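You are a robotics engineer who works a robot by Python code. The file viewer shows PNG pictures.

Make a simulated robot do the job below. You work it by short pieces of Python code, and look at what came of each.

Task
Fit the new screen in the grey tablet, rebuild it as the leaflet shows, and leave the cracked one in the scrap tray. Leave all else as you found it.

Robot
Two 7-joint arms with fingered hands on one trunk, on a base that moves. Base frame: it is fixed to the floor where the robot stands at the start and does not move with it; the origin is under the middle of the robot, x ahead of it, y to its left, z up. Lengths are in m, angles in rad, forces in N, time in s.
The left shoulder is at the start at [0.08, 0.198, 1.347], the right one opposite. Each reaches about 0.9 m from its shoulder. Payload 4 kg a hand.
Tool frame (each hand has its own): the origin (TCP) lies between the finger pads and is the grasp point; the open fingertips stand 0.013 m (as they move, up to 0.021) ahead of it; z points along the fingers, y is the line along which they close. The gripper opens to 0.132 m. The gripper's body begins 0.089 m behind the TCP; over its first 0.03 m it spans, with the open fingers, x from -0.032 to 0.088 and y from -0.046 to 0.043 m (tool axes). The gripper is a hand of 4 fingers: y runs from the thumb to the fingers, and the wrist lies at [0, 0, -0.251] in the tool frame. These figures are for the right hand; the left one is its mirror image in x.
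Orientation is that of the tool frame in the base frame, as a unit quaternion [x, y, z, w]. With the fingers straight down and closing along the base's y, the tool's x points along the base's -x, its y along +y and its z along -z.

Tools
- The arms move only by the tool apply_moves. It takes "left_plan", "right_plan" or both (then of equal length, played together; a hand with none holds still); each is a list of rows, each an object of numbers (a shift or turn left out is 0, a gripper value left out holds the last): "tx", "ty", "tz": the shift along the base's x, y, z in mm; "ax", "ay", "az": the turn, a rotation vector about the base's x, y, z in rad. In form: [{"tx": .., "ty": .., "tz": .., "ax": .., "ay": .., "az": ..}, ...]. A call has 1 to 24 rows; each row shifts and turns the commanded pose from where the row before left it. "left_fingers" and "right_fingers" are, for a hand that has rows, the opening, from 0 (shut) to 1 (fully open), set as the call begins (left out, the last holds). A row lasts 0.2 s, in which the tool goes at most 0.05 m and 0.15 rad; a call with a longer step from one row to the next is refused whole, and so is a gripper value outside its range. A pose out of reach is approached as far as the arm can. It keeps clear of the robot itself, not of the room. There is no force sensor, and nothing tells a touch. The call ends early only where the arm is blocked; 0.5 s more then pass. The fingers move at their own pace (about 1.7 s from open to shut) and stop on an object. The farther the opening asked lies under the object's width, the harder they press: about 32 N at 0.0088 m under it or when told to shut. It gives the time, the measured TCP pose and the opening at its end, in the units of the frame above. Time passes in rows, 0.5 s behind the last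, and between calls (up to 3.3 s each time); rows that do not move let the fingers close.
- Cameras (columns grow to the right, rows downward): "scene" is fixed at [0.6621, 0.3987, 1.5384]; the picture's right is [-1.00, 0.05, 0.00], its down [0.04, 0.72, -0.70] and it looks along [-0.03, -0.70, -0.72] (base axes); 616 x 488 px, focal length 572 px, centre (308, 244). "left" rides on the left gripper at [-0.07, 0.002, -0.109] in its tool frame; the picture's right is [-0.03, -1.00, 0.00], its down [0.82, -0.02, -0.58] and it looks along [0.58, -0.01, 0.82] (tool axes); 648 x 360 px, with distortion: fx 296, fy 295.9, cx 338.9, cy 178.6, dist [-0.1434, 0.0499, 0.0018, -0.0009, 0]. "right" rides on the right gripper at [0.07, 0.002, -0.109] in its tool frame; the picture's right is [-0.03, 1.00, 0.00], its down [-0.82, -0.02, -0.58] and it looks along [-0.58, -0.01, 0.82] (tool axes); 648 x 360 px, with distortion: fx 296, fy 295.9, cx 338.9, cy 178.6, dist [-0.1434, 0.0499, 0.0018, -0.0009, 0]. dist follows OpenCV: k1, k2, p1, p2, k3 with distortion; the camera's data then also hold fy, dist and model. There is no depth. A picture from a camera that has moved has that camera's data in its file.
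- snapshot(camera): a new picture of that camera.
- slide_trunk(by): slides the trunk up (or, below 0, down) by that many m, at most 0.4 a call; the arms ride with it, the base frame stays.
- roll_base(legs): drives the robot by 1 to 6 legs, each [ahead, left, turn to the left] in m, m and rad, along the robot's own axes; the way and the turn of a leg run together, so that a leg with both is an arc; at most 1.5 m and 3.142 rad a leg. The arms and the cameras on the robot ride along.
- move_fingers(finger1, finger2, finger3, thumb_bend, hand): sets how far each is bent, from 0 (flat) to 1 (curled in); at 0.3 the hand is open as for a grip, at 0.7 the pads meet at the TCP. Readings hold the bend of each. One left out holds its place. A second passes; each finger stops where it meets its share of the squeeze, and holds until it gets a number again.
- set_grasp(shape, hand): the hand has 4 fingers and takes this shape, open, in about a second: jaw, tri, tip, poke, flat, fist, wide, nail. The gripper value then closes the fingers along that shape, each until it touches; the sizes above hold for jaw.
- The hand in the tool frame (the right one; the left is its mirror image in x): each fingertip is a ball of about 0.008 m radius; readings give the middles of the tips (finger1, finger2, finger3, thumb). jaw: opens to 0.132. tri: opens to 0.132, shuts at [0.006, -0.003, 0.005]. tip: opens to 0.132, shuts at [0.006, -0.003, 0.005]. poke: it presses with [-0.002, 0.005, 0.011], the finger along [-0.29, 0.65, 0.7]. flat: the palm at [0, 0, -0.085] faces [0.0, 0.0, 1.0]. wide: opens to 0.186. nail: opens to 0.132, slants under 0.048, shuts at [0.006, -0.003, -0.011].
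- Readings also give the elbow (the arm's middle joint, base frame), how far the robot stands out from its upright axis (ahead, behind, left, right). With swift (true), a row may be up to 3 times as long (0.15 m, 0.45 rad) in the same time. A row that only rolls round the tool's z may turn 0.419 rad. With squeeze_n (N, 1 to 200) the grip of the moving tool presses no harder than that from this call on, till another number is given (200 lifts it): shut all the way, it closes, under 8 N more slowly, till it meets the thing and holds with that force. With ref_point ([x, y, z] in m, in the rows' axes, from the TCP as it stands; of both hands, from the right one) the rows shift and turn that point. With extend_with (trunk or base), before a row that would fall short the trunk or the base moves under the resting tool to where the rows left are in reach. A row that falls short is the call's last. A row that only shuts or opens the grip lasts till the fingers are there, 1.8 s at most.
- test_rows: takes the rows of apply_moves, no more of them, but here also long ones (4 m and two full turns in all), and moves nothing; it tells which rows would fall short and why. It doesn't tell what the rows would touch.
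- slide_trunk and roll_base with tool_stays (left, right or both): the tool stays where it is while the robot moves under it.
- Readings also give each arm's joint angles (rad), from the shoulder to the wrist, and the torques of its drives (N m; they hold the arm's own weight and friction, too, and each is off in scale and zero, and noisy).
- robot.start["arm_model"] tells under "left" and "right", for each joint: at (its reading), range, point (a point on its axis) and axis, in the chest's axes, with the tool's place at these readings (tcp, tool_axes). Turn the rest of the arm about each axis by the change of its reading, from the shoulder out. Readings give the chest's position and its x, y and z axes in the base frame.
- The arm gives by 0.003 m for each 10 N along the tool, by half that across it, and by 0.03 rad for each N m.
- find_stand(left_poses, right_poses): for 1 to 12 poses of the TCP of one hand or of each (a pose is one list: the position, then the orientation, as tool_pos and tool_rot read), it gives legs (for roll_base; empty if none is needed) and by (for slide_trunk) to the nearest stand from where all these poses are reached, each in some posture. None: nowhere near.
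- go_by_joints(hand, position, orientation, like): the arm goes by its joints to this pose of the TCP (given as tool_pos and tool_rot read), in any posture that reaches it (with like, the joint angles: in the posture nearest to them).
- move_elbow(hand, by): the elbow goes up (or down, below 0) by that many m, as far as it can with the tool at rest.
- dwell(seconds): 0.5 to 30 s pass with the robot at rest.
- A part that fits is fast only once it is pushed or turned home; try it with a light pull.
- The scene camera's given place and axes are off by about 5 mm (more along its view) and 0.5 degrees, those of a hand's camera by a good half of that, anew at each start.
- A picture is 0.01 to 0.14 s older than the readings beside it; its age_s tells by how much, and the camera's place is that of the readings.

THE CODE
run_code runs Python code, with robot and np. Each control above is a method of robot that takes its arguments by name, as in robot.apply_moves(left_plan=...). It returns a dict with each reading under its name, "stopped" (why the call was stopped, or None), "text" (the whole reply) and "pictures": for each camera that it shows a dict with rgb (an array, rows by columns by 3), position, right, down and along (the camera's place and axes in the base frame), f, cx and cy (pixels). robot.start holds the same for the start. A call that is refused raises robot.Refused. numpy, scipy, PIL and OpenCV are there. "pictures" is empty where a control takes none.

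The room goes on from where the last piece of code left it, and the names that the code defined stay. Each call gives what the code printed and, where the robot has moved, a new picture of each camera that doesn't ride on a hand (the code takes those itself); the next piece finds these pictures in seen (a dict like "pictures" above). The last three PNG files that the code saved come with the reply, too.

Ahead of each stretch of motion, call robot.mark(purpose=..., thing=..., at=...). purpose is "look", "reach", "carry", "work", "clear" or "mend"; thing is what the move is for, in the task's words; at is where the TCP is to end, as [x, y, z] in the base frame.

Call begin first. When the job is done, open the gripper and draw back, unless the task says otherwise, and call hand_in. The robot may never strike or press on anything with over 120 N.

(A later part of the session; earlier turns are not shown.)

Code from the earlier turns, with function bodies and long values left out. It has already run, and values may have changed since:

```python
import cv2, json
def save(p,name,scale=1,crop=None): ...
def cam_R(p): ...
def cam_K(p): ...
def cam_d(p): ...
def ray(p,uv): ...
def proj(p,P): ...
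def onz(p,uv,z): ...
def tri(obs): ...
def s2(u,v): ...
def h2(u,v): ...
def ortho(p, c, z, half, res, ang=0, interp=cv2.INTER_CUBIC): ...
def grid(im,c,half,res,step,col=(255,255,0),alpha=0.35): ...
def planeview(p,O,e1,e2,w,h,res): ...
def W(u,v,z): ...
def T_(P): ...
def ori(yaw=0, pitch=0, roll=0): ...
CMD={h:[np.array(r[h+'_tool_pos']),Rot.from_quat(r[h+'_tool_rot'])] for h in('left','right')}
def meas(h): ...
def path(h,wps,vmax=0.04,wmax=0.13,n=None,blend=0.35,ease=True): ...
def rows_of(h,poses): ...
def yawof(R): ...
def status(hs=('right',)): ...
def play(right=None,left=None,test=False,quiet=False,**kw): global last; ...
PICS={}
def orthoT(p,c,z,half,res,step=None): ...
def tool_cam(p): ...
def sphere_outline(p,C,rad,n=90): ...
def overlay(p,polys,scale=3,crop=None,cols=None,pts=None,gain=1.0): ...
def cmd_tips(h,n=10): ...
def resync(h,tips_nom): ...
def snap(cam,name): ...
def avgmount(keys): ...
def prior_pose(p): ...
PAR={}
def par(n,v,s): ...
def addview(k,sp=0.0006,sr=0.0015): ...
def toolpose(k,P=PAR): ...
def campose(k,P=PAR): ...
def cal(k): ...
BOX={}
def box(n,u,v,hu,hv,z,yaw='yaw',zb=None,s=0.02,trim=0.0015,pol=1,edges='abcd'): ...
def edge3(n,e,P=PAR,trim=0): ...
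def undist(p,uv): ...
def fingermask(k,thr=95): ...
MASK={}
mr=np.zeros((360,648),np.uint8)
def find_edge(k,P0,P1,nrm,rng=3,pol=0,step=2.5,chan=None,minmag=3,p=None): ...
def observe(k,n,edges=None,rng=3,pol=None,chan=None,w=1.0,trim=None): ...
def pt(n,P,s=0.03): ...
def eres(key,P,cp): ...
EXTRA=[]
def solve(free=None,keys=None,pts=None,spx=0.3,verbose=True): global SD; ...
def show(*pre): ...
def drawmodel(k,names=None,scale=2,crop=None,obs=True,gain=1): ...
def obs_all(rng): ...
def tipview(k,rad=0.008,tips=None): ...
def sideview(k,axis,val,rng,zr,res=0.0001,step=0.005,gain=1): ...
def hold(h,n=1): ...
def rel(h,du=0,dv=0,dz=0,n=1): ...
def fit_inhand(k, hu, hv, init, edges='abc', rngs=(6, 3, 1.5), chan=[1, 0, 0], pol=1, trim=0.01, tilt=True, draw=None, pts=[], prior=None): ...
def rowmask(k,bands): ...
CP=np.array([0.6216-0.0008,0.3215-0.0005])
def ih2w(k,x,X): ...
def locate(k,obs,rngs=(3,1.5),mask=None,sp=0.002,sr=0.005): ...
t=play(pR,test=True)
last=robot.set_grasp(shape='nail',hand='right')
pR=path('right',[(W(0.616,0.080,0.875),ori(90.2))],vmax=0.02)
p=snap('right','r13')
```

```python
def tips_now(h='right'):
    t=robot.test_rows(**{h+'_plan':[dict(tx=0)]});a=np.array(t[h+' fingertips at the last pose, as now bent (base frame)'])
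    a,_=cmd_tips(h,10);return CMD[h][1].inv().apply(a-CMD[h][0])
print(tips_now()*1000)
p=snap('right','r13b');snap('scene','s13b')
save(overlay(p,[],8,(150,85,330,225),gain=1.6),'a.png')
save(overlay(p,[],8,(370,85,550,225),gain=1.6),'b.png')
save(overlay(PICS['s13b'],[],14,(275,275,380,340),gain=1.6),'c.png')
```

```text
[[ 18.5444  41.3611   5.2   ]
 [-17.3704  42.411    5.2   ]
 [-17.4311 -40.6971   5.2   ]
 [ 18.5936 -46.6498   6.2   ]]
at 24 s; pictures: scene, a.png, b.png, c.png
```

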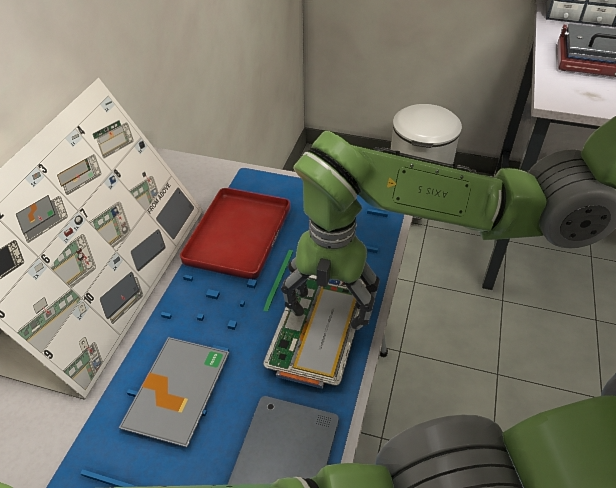

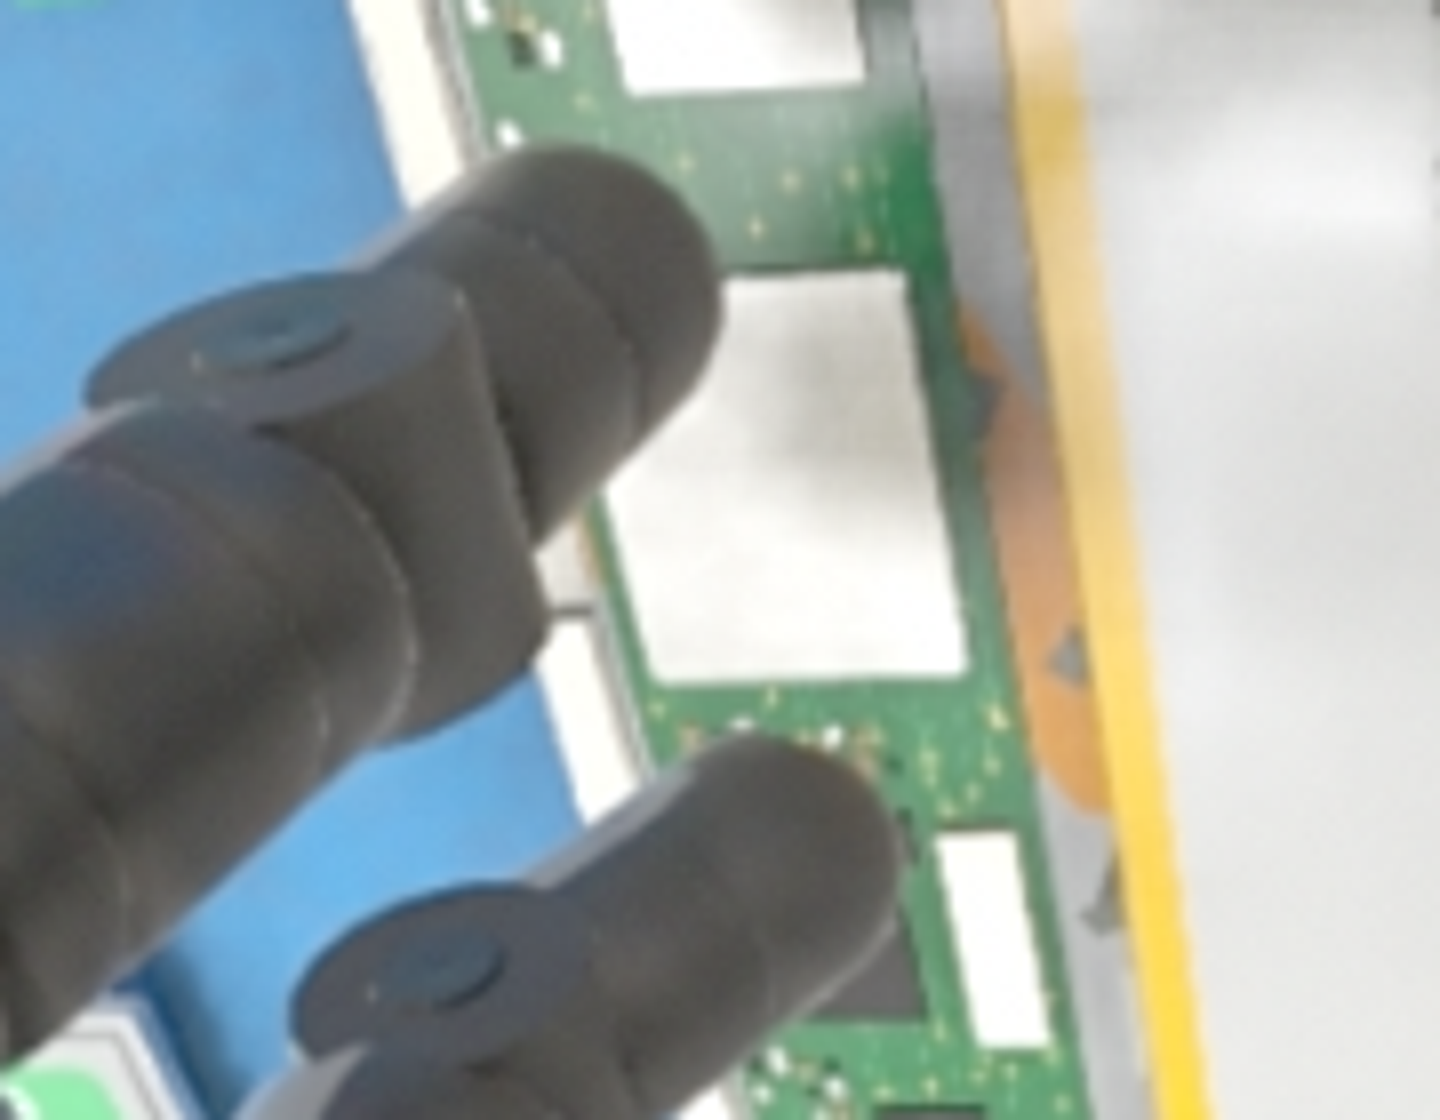

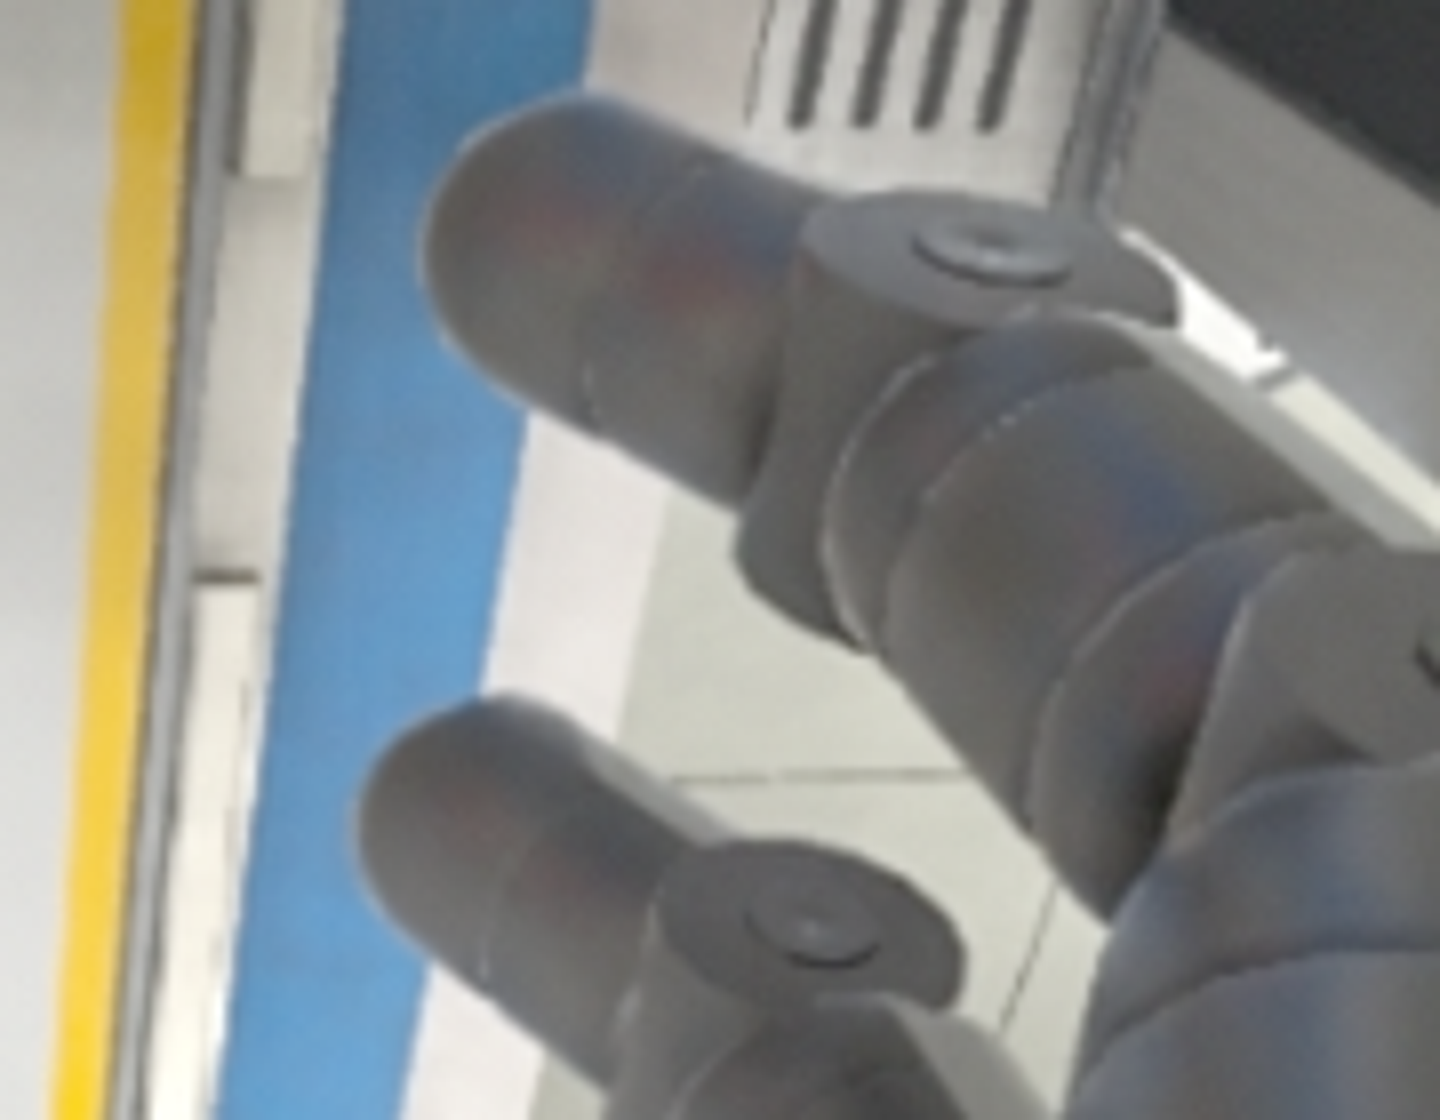

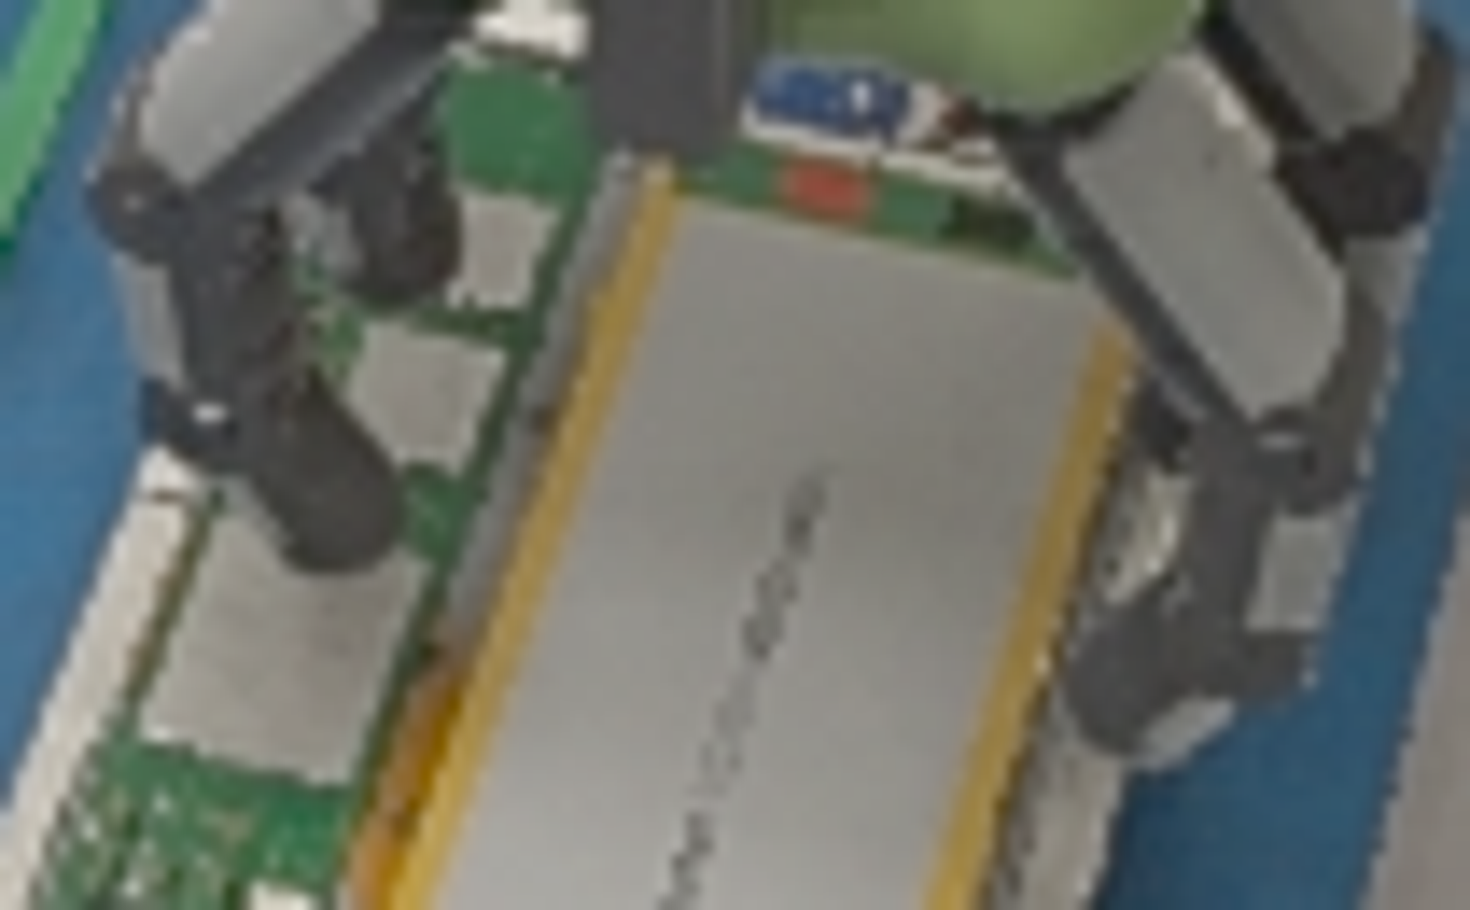

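```python
for n in [n for n in PAR if n.startswith('v_r13_')]: del PAR[n]
addview('r13b');addview('r12')
MASK['r12']=mr
m=np.zeros((360,648),np.uint8)
for poly in ([(30,360),(65,190),(155,125),(195,105),(225,99),(245,115),(242,135),(222,165),(245,172),(268,185),(262,205),(235,240),(200,360)],[(447,360),(478,260),(445,230),(410,195),(412,175),(432,167),(462,180),(458,150),(422,128),(420,105),(445,93),(525,110),(605,170),(625,360)]):
    cv2.fillPoly(m,[np.array(poly)],1)
MASK['r13b']=m
YEL=[1,0,-1]
box('bat',0.616,0.088,0.030,0.082,0.8356,trim=0.012);BOX['bat']['chan']=YEL      # outer edge of the yellow rim
box('bai',0.616,0.0925,0.0255,0.074,'bat_z',trim=0.004,pol=-1);BOX['bai']['chan']=YEL # inner edge of the rim
box('red',0.6257,0.012,0.005,0.003,'bat_z',trim=0.001);BOX['red']['chan']=[1,-1,0]
box('brd',0.667,0.088,0.015,0.086,0.8324,trim=0.005,pol=-1);BOX['brd']['chan']=[1,0,0]
box('shd',0.6675,0.0915,0.012,0.016,0.8345,trim=0.002);BOX['shd']['chan']=[1,0,0]
box('can',0.6632,0.0535,0.008,0.009,0.834,trim=0.002);BOX['can']['chan']=[1,0,0]
box('con',0.657,0.1335,0.003,0.011,0.834,trim=0.001);BOX['con']['chan']=[1,0,0]
box('frm',0.6324,0.076,0.0575,0.1014,0.8288,trim=0.012);BOX['frm']['chan']=[1,0,0]
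for rng in(2.5,1.5):
    for k in('r11','r12','r13b','s11'):
        observe(k,'bat','ac' if k!='s11' else 'a',rng=rng);observe(k,'bai','abc',rng=rng);observe(k,'shd',rng=rng);observe(k,'can',rng=rng);observe(k,'con',rng=rng)
        if k!='r13b': observe(k,'red',rng=rng)
        observe(k,'brd',{'r11':'abc','r12':'abc','r13b':'abc','s11':'bd'}[k],rng=rng)
    observe('r11','bat','abcd',rng=rng)
    for k in('r12','r13b'):
        observe(k,'cvp','abc',rng=rng);observe(k,'mat','c',rng=rng);observe(k,'k2',rng=rng,w=.6)
    observe('r13b','k4',rng=rng,w=.6);observe('r12','k3',rng=rng,w=.6)
    solve()
show('m_right','v_r11','v_r12','v_r13b','yaw','zm','zr','cov_','bat_','bai_','red_','brd_','shd_','can_','con_')
N=['bat','bai','red','brd','shd','can','con']
save(drawmodel('r11',N,5,(220,0,460,290)),'a.png');save(drawmodel('r13b',N,4,(160,0,440,260)),'b.png');save(drawmodel('s11',N,9,(250,255,380,395)),'c.png')
```

```text
cost 129.61167751454792 n 4191
cost 101.01326184406793 n 4199
m_right 0=-3.2(0.5) 1=0.9(0.6) 2=3.1(1.5) 3=2.1(0.8) 4=2.7(1.2) 5=2.6(1.3)
v_r11 _0=-0.5(0.3) _1=-0.4(0.3) _2=0.6(0.3) _3=1.3(0.9) _4=-0.3(0.9) _5=0.6(0.7)
v_r12 _0=0.3(0.3) _1=-0.4(0.3) _2=0.9(0.3) _3=0.5(1.0) _4=0.6(1.0) _5=-0.3(0.7)
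v_r13b _0=-0.4(0.3) _1=0.5(0.3) _2=-0.1(0.3) _3=-0.2(0.9) _4=0.2(1.0) _5=-0.2(0.7)
yaw =0.8(1.5)
zm =802.6(1.7)
zr =810.1(1.7)
cov_ u=632.4(0.5) v=76.1(0.5) hu=57.7(0.2) hv=101.5(0.4) z=837.2(1.6)
bat_ u=615.4(0.5) v=88.0(0.5) hu=29.8(0.1) hv=82.6(0.2) z=835.7(1.6)
bai_ u=615.3(0.5) v=92.9(14.1) hu=25.3(0.1) hv=74.4(14.1)
red_ u=625.0(0.5) v=12.1(0.5) hu=5.1(0.1) hv=2.9(0.1)
brd_ u=666.4(0.5) v=86.3(0.6) hu=15.1(0.1) hv=88.7(0.3) z=832.7(1.6)
shd_ u=666.4(0.5) v=91.6(0.5) hu=12.1(0.1) hv=16.1(0.1) z=835.1(1.6)
can_ u=662.5(0.5) v=53.7(0.5) hu=8.0(0.0) hv=8.9(0.1) z=834.8(1.6)
con_ u=656.4(0.6) v=133.8(0.6) hu=3.2(0.1) hv=11.2(0.1) z=834.8(1.6)
at 24 s; pictures: a.png, b.png, c.png
```

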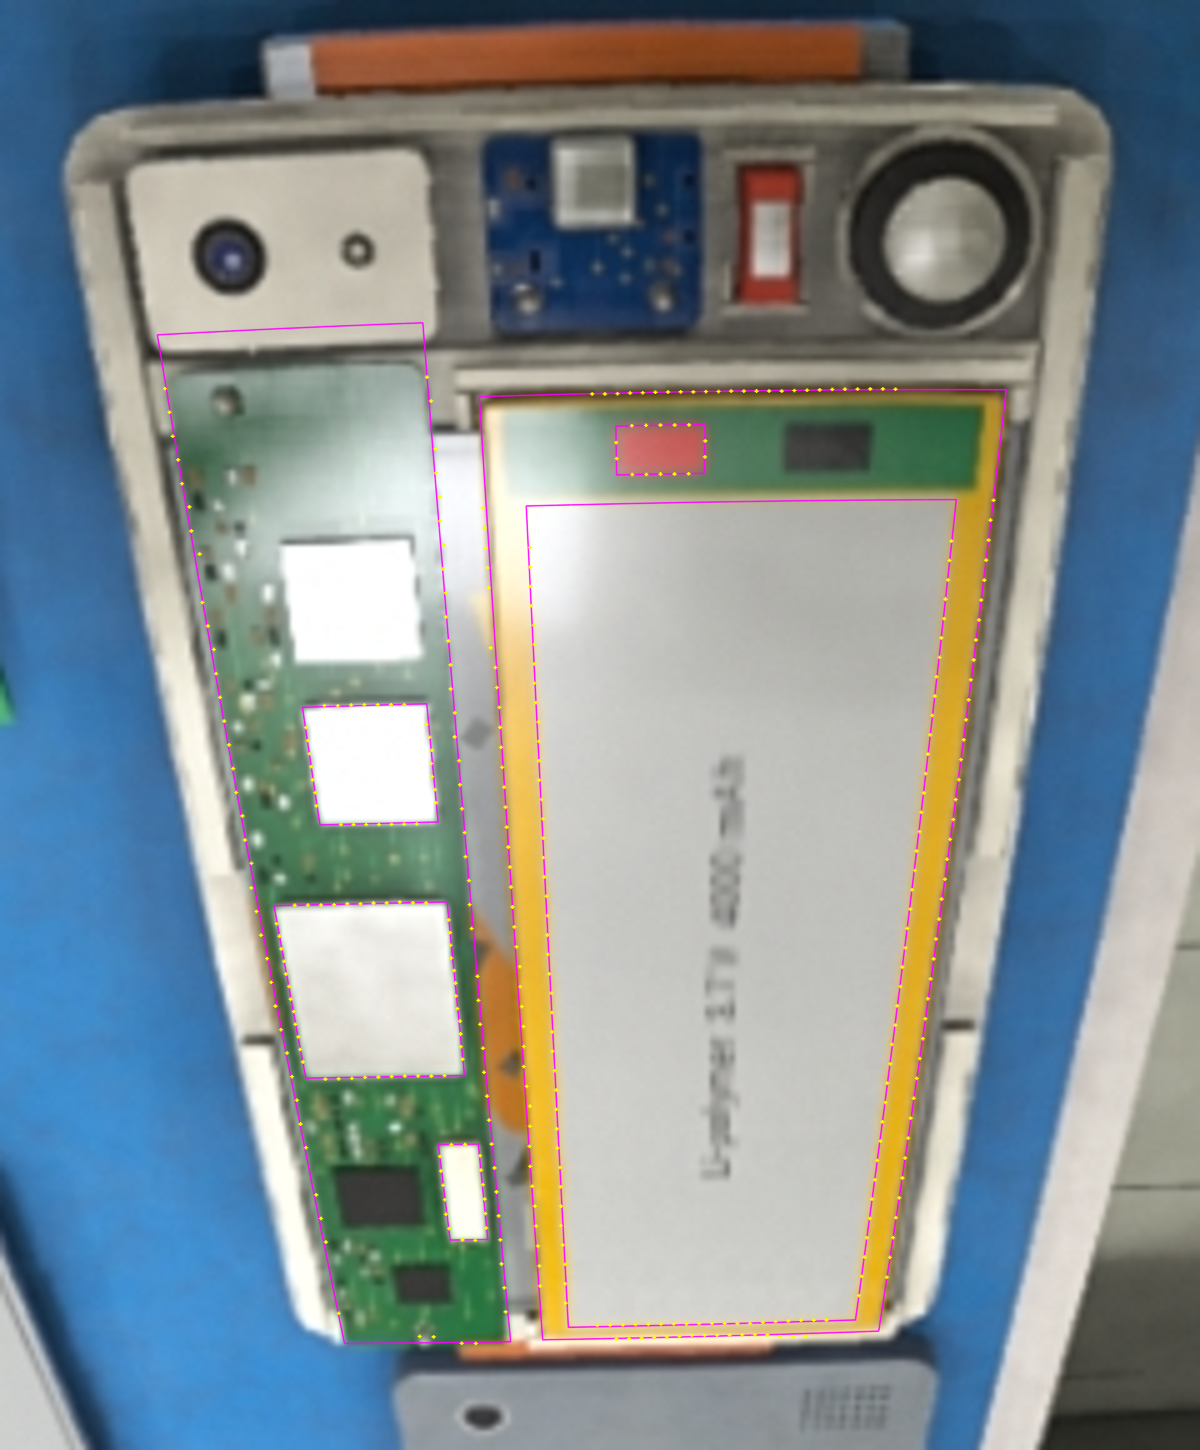

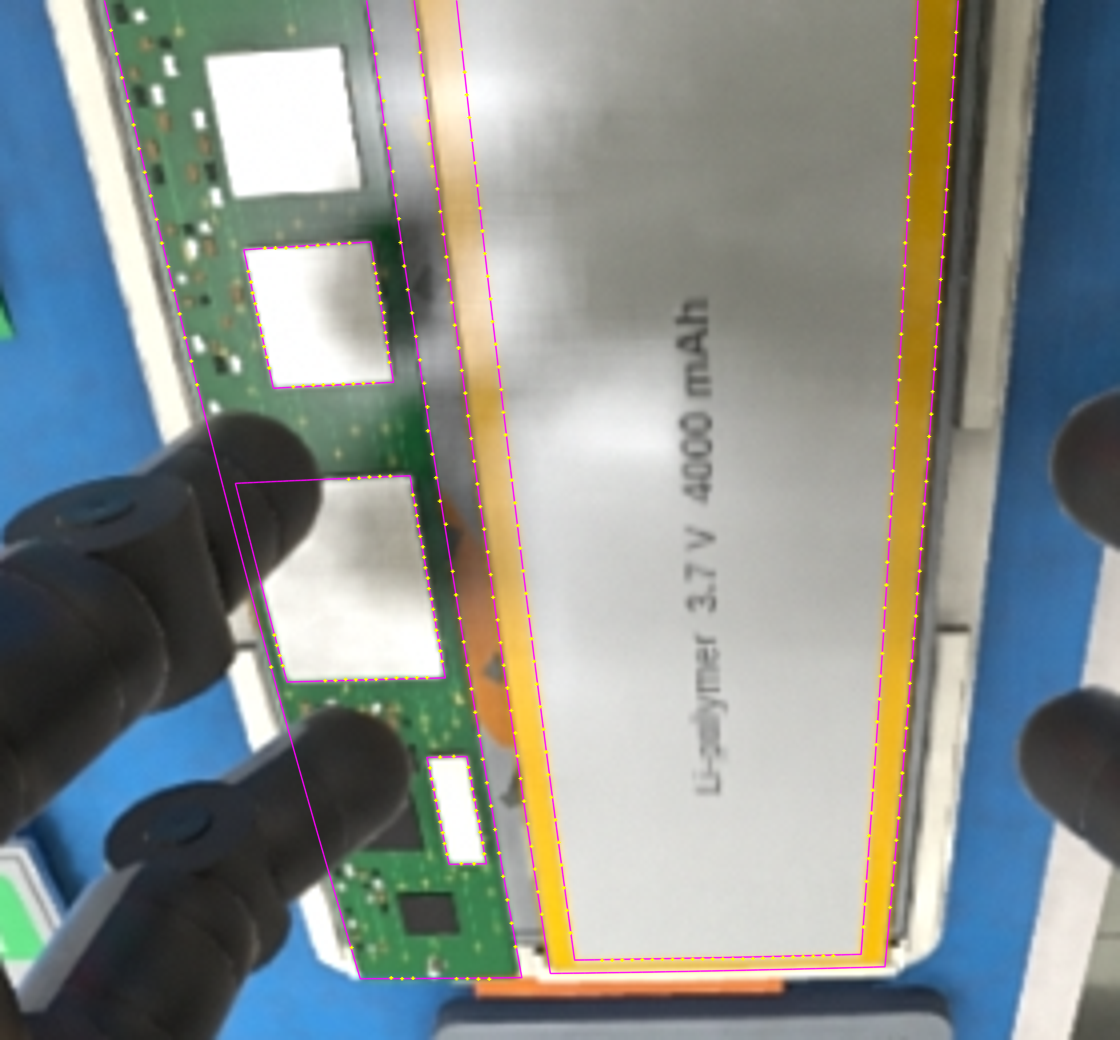

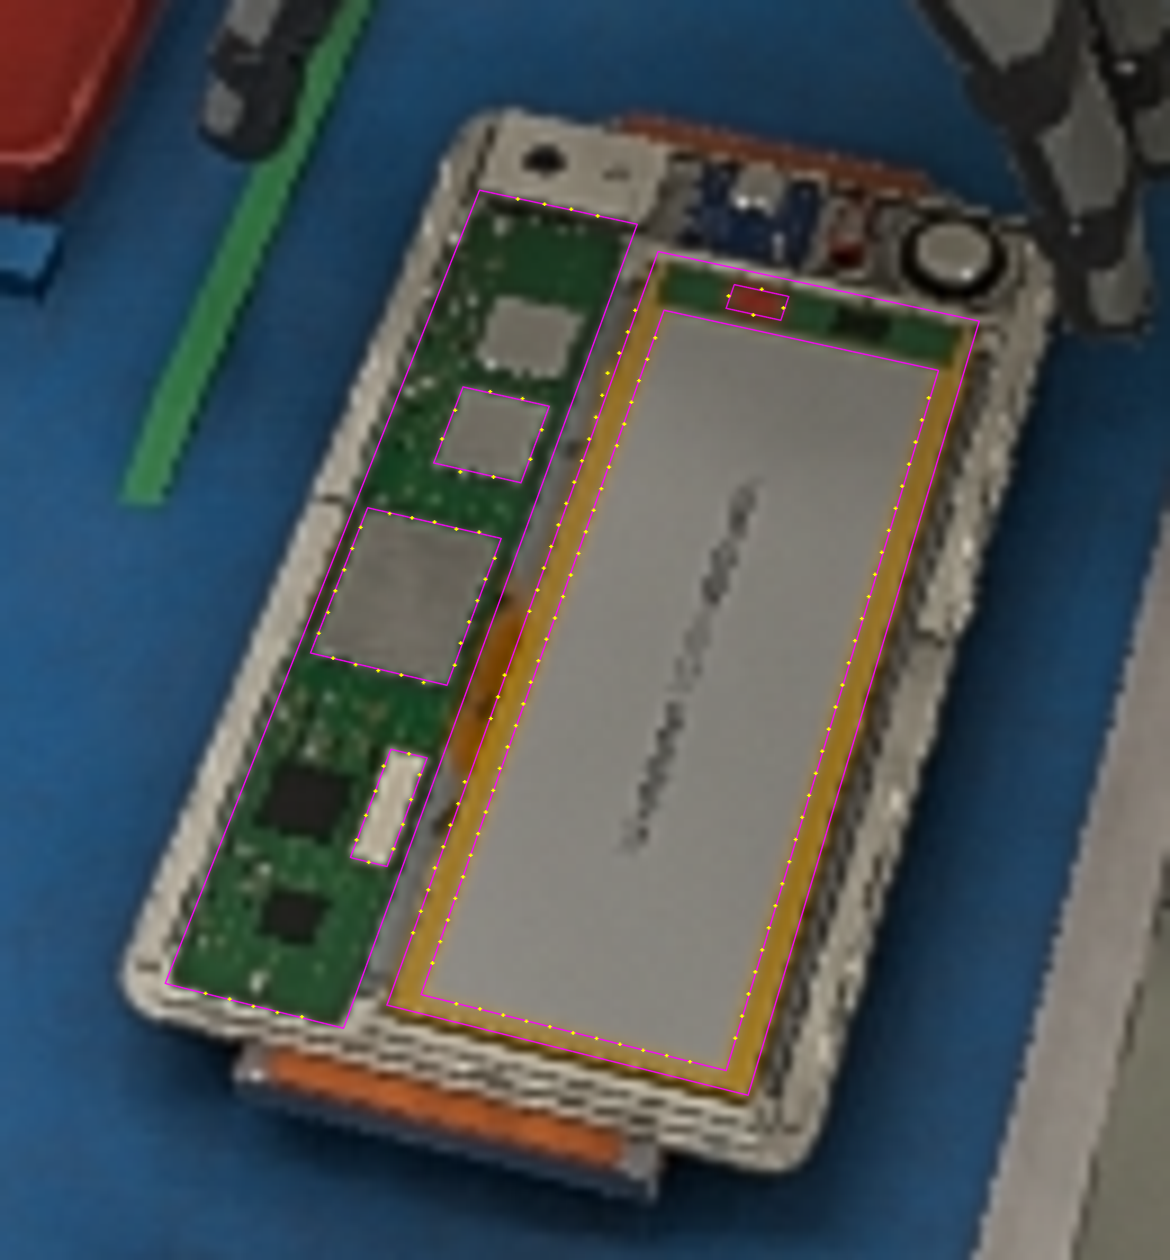

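```python
tn=np.array([[.018,.041,.005],[-.018,.042,.005],[-.018,-.041,.005],[.018,-.047,.006]])
acc=np.mean([robot.snapshot(camera='scene')['pictures']['scene']['rgb'].astype(float) for i in range(6)],0)
p=cal('s13b');p['rgb']=acc.round().astype(np.uint8)
tp,tR=toolpose('r13b');polys=[sphere_outline(p,tp+tR@t,0.008) for t in tn]
a=overlay(p,polys,24,(283,295,313,325),gain=1.8);b=overlay(p,polys,24,(346,305,376,335),gain=1.8)
save(np.hstack([a,b]),'a.png')
acc=np.mean([robot.snapshot(camera='right')['pictures']['right']['rgb'].astype(float) for i in range(6)],0)
p=cal('r13b');p['rgb']=acc.round().astype(np.uint8);polys=[sphere_outline(p,tp+tR@t,0.008) for t in tn]
a=overlay(p,polys,12,(210,165,270,225),gain=1.8);b=overlay(p,polys,12,(408,160,468,220),gain=1.8)
save(np.hstack([a,b]),'b.png')
print(T_(cal('s13b')['position']))
```

```text
[0.493  0.5983 1.5461]
at 24 s; pictures: a.png, b.png
```

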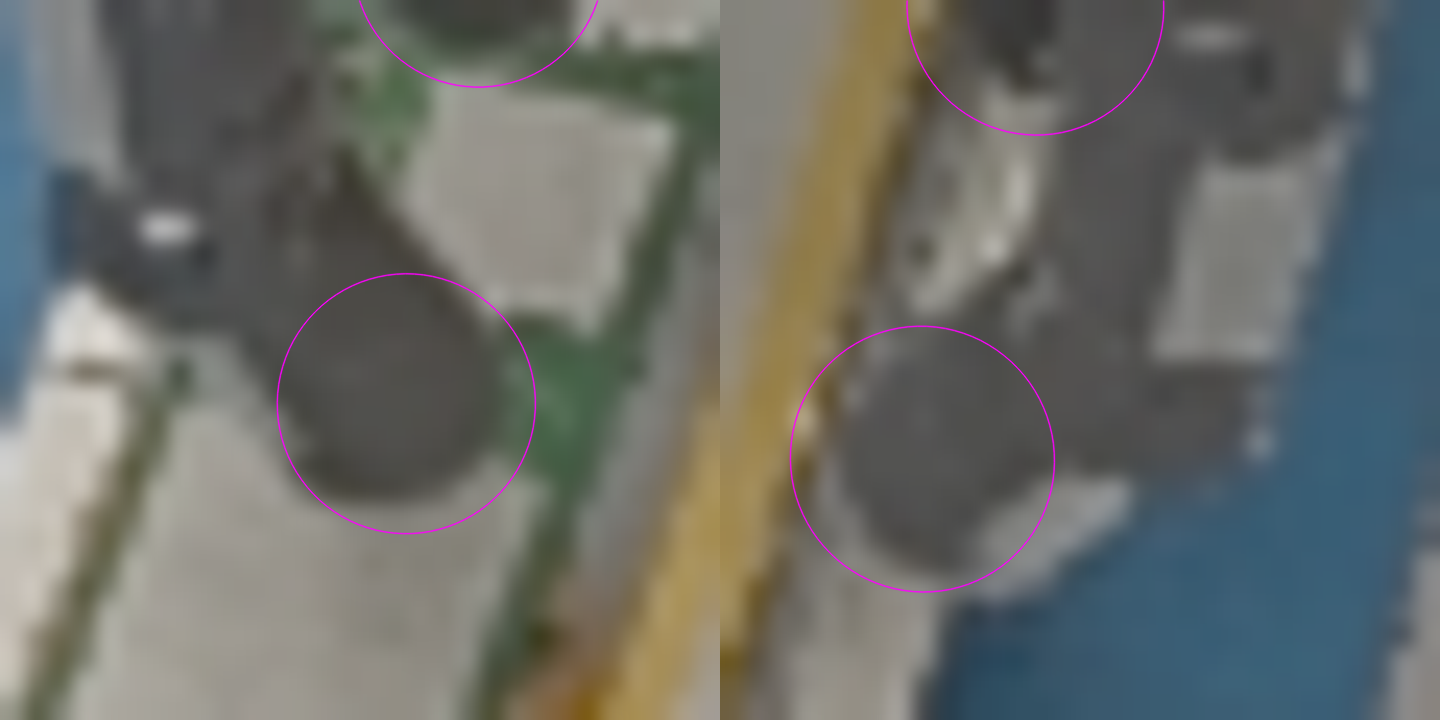

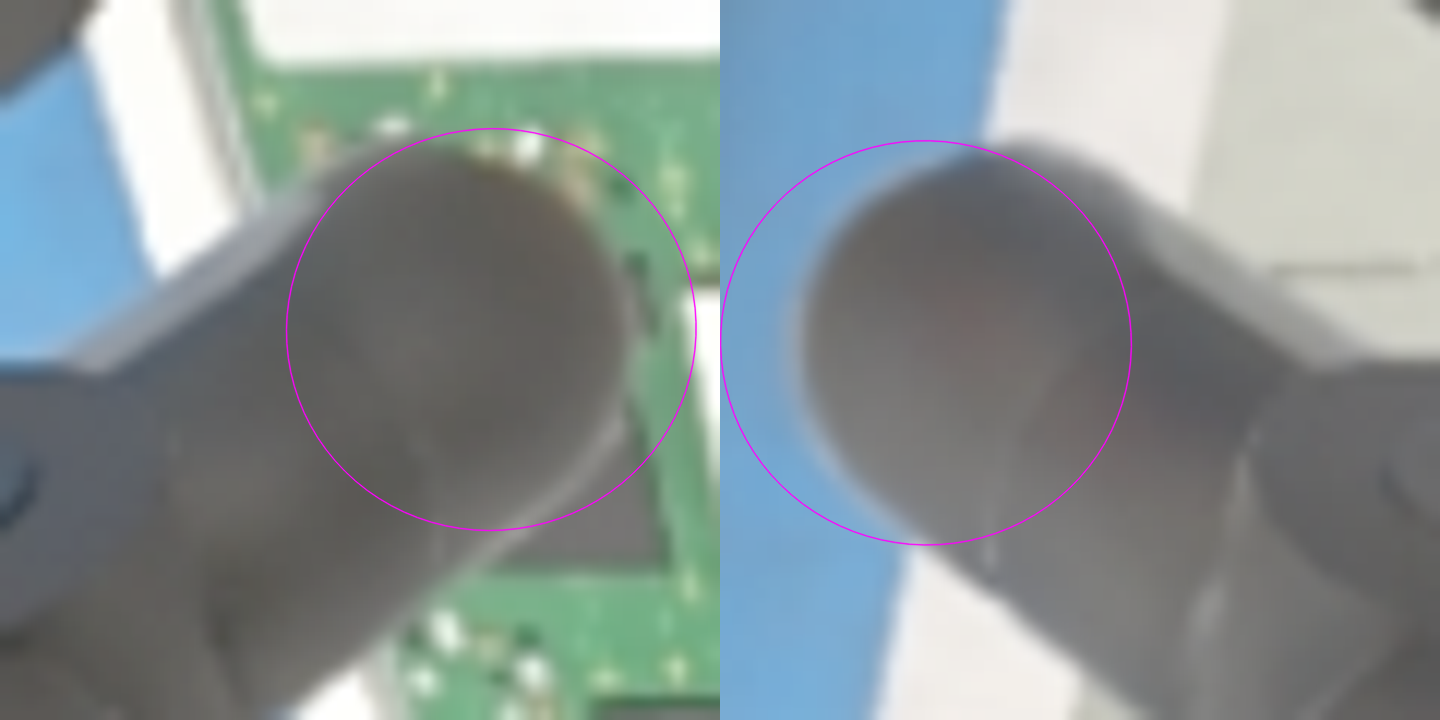

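```python
play(path('right',[(W(0.6154,0.088,0.858),ori(90.2))],n=3),right_fingers=0.42);print(np.array(last['right_fingertips'])*1000);print(tips_now()*1000)
p=snap('right','r14');addview('r14');save(overlay(p,tipview('r14'),2,gain=1.3),'a.png')
snap('scene','s14');p=cal('s14');tp,tR=toolpose('r14')
save(overlay(p,[sphere_outline(p,tp+tR@t,0.008) for t in PICS['r14']['tips']],14,(275,285,380,350),gain=1.6),'b.png')
```

```text
right uvz [0.6149 0.0873 0.8582] err mm [-0.4988 -0.725   0.2   ] yaw 90.24 lean [-0.23 -0.12] rot err [-0.12  0.23  0.04] w 0.0564 bend [0.58, 0.57, 0.58, 0.4]
   q [-0.365, -0.476, 0.894, 1.424, 2.278, 2.334, -0.508] tau [-0.18, 8.46, 14.28, 5.44, 0.07, -0.13, 0.07] elbow [ 0.329  -0.0189  1.0633]
   t 25.2 stopped None
[[ 17.4  32.4  -6.2]
 [-18.7  32.9  -5.1]
 [-18.5 -31.9  -6.1]
 [ 18.6 -35.2  -4.6]]
[[ 18.495   32.4564  -5.6   ]
 [-17.547   33.4443  -4.6   ]
 [-17.4624 -31.7342  -5.6   ]
 [ 18.5283 -34.714   -3.6   ]]
at 25 s; pictures: scene, a.png, b.png
```

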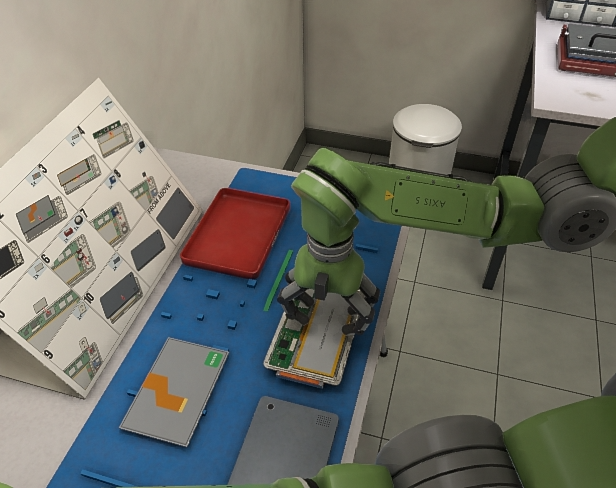

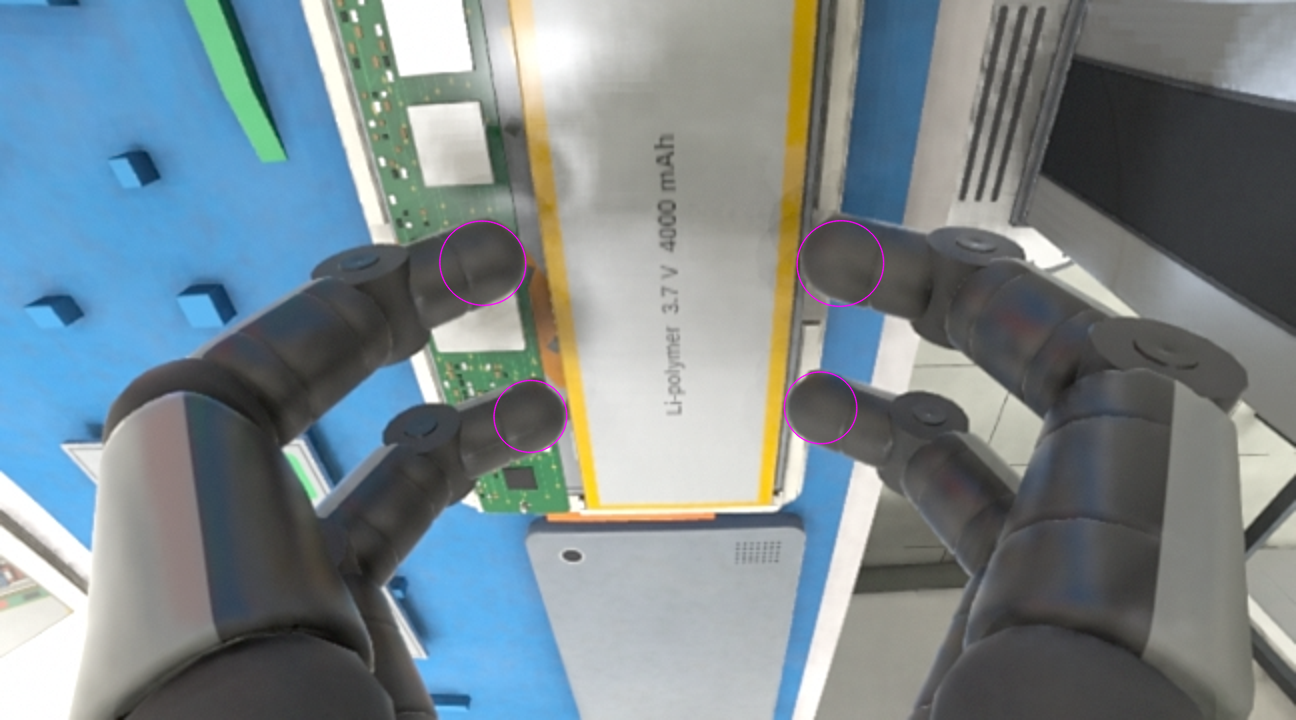

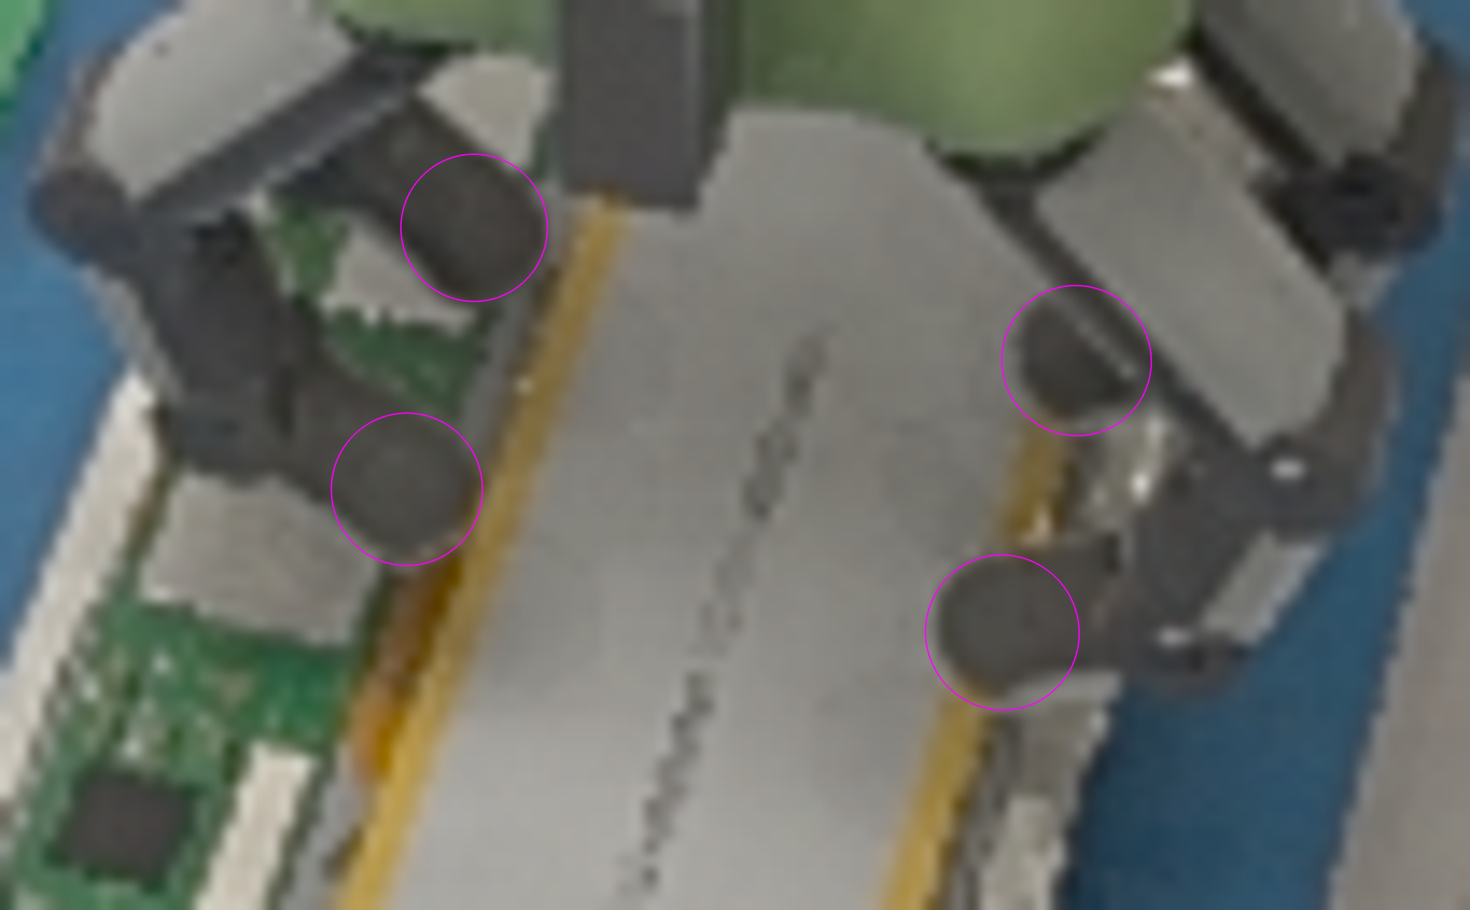

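```python
play(path('right',[(W(0.6150,0.088,0.8445),ori(90.2))],n=2),right_fingers=0.46);print(np.array(last['right_fingertips'])*1000);print(tips_now()*1000)
def both(k,crop=(275,290,380,355),sc=14):
    p=snap('right','r'+k);addview('r'+k);save(overlay(p,tipview('r'+k),4,(140,60,520,260),gain=1.3),'a.png')
    snap('scene','s'+k);p=cal('s'+k);tp,tR=toolpose('r'+k)
    save(overlay(p,[],sc,crop,gain=1.5),'b.png')
both('15')
```

```text
right uvz [0.6137 0.0876 0.8442] err mm [-1.2734 -0.3928 -0.3   ] yaw 90.24 lean [-0.23 -0.12] rot err [-0.12  0.23  0.04] w 0.0601 bend [0.53, 0.53, 0.53, 0.4]
   q [-0.367, -0.463, 0.848, 1.424, 2.314, 2.281, -0.471] tau [0.8, 8.48, 13.72, 5.46, 0.07, -0.06, 0.02] elbow [ 0.3266 -0.0222  1.0583]
   t 26.1 stopped None
[[ 18.1  37.8  -1.7]
 [-17.9  38.1  -1.2]
 [-18.  -38.1  -2. ]
 [ 17.3 -37.9  -2. ]]
[[ 18.4642  38.4132  -1.7   ]
 [-17.5251  38.3254  -1.7   ]
 [-17.5141 -37.5098  -1.7   ]
 [ 18.4427 -37.5166  -1.7   ]]
at 26 s; pictures: scene, a.png, b.png
```

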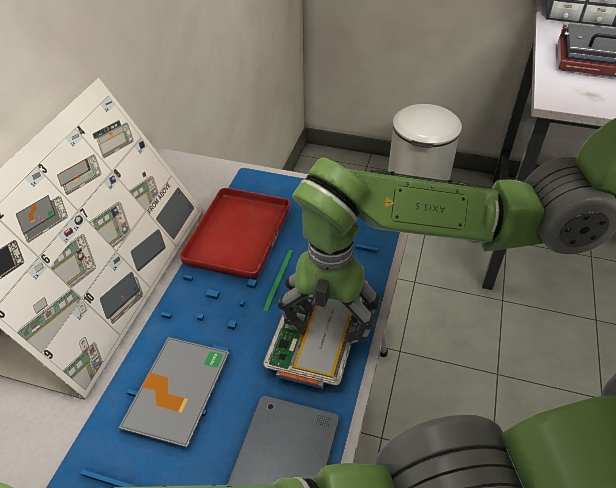

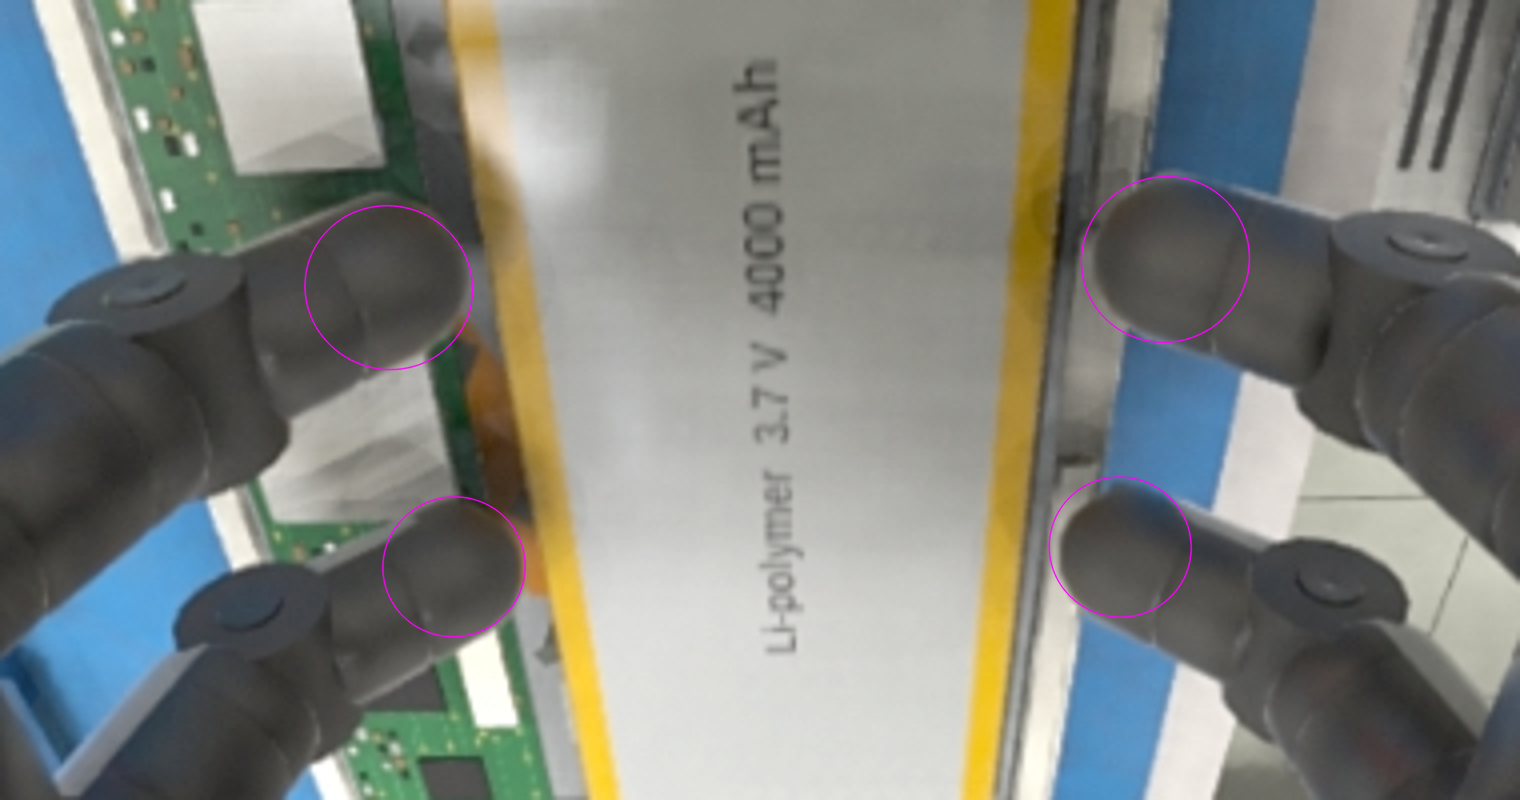

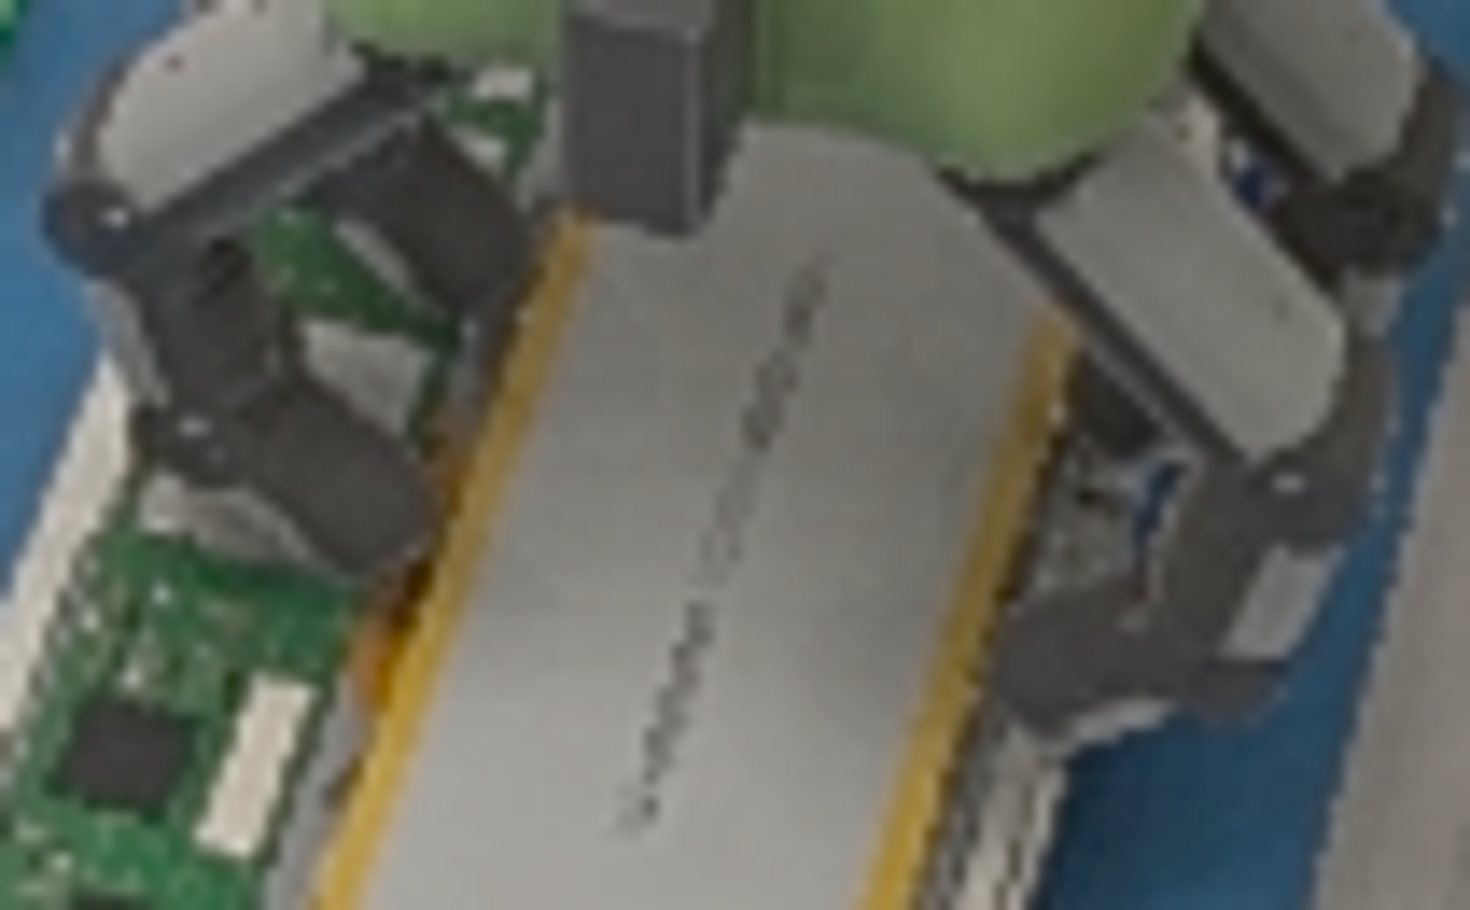

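```python
play(path('right',[(W(0.6150,0.088,0.8400),ori(90.2))],n=2));print(np.array(last['right_fingertips'])*1000);print(tips_now()*1000)
both('16')
m=np.zeros((360,648),np.uint8);m[95:150]=1;m[172:222]=1;m[:,:215]=1;m[222:,:230]=1;m[:,450:]=1
for k in('r15','r16'):
    MASK[k]=m;locate(k,[('bai','abc',{}),('bat','ac',{}),('can',None,{}),('brd','b',{}),('cvp','abc',{})])
```

```text
right uvz [0.6151 0.0885 0.8397] err mm [ 0.1061  0.5112 -0.3   ] yaw 90.24 lean [-0.07 -0.09] rot err [-0.09  0.07  0.04] w 0.0601 bend [0.53, 0.53, 0.53, 0.4]
   q [-0.367, -0.454, 0.833, 1.422, 2.327, 2.262, -0.457] tau [-0.47, 7.83, 13.6, 5.38, 0.12, -0.03, 0.1] elbow [ 0.327  -0.0228  1.0601]
   t 27.0 stopped None
[[ 18.1  37.8  -1.7]
 [-17.9  38.1  -1.2]
 [-18.  -38.1  -2. ]
 [ 17.3 -37.9  -2. ]]
[[ 18.4642  38.4132  -1.6   ]
 [-17.5251  38.3254  -1.6   ]
 [-17.5141 -37.5098  -1.6   ]
 [ 18.4427 -37.5166  -1.6   ]]
r15 located uvz [0.6145 0.0883 0.8438] vs cmd mm [-0.48  0.29 -0.73] yaw 90.20 lean [-0.01 -0.1 ] sd [np.float64(0.07), np.float64(0.08), np.float64(0.1), np.float64(1.29), np.float64(2.18), np.float64(0.53)]
r16 located uvz [0.6152 0.0883 0.8391] vs cmd mm [ 0.2   0.26 -0.86] yaw 90.20 lean [0.01 0.  ] sd [np.float64(0.06), np.float64(0.08), np.float64(0.1), np.float64(1.25), np.float64(2.16), np.float64(0.53)]
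at 27 s; pictures: scene, a.png, b.png
```

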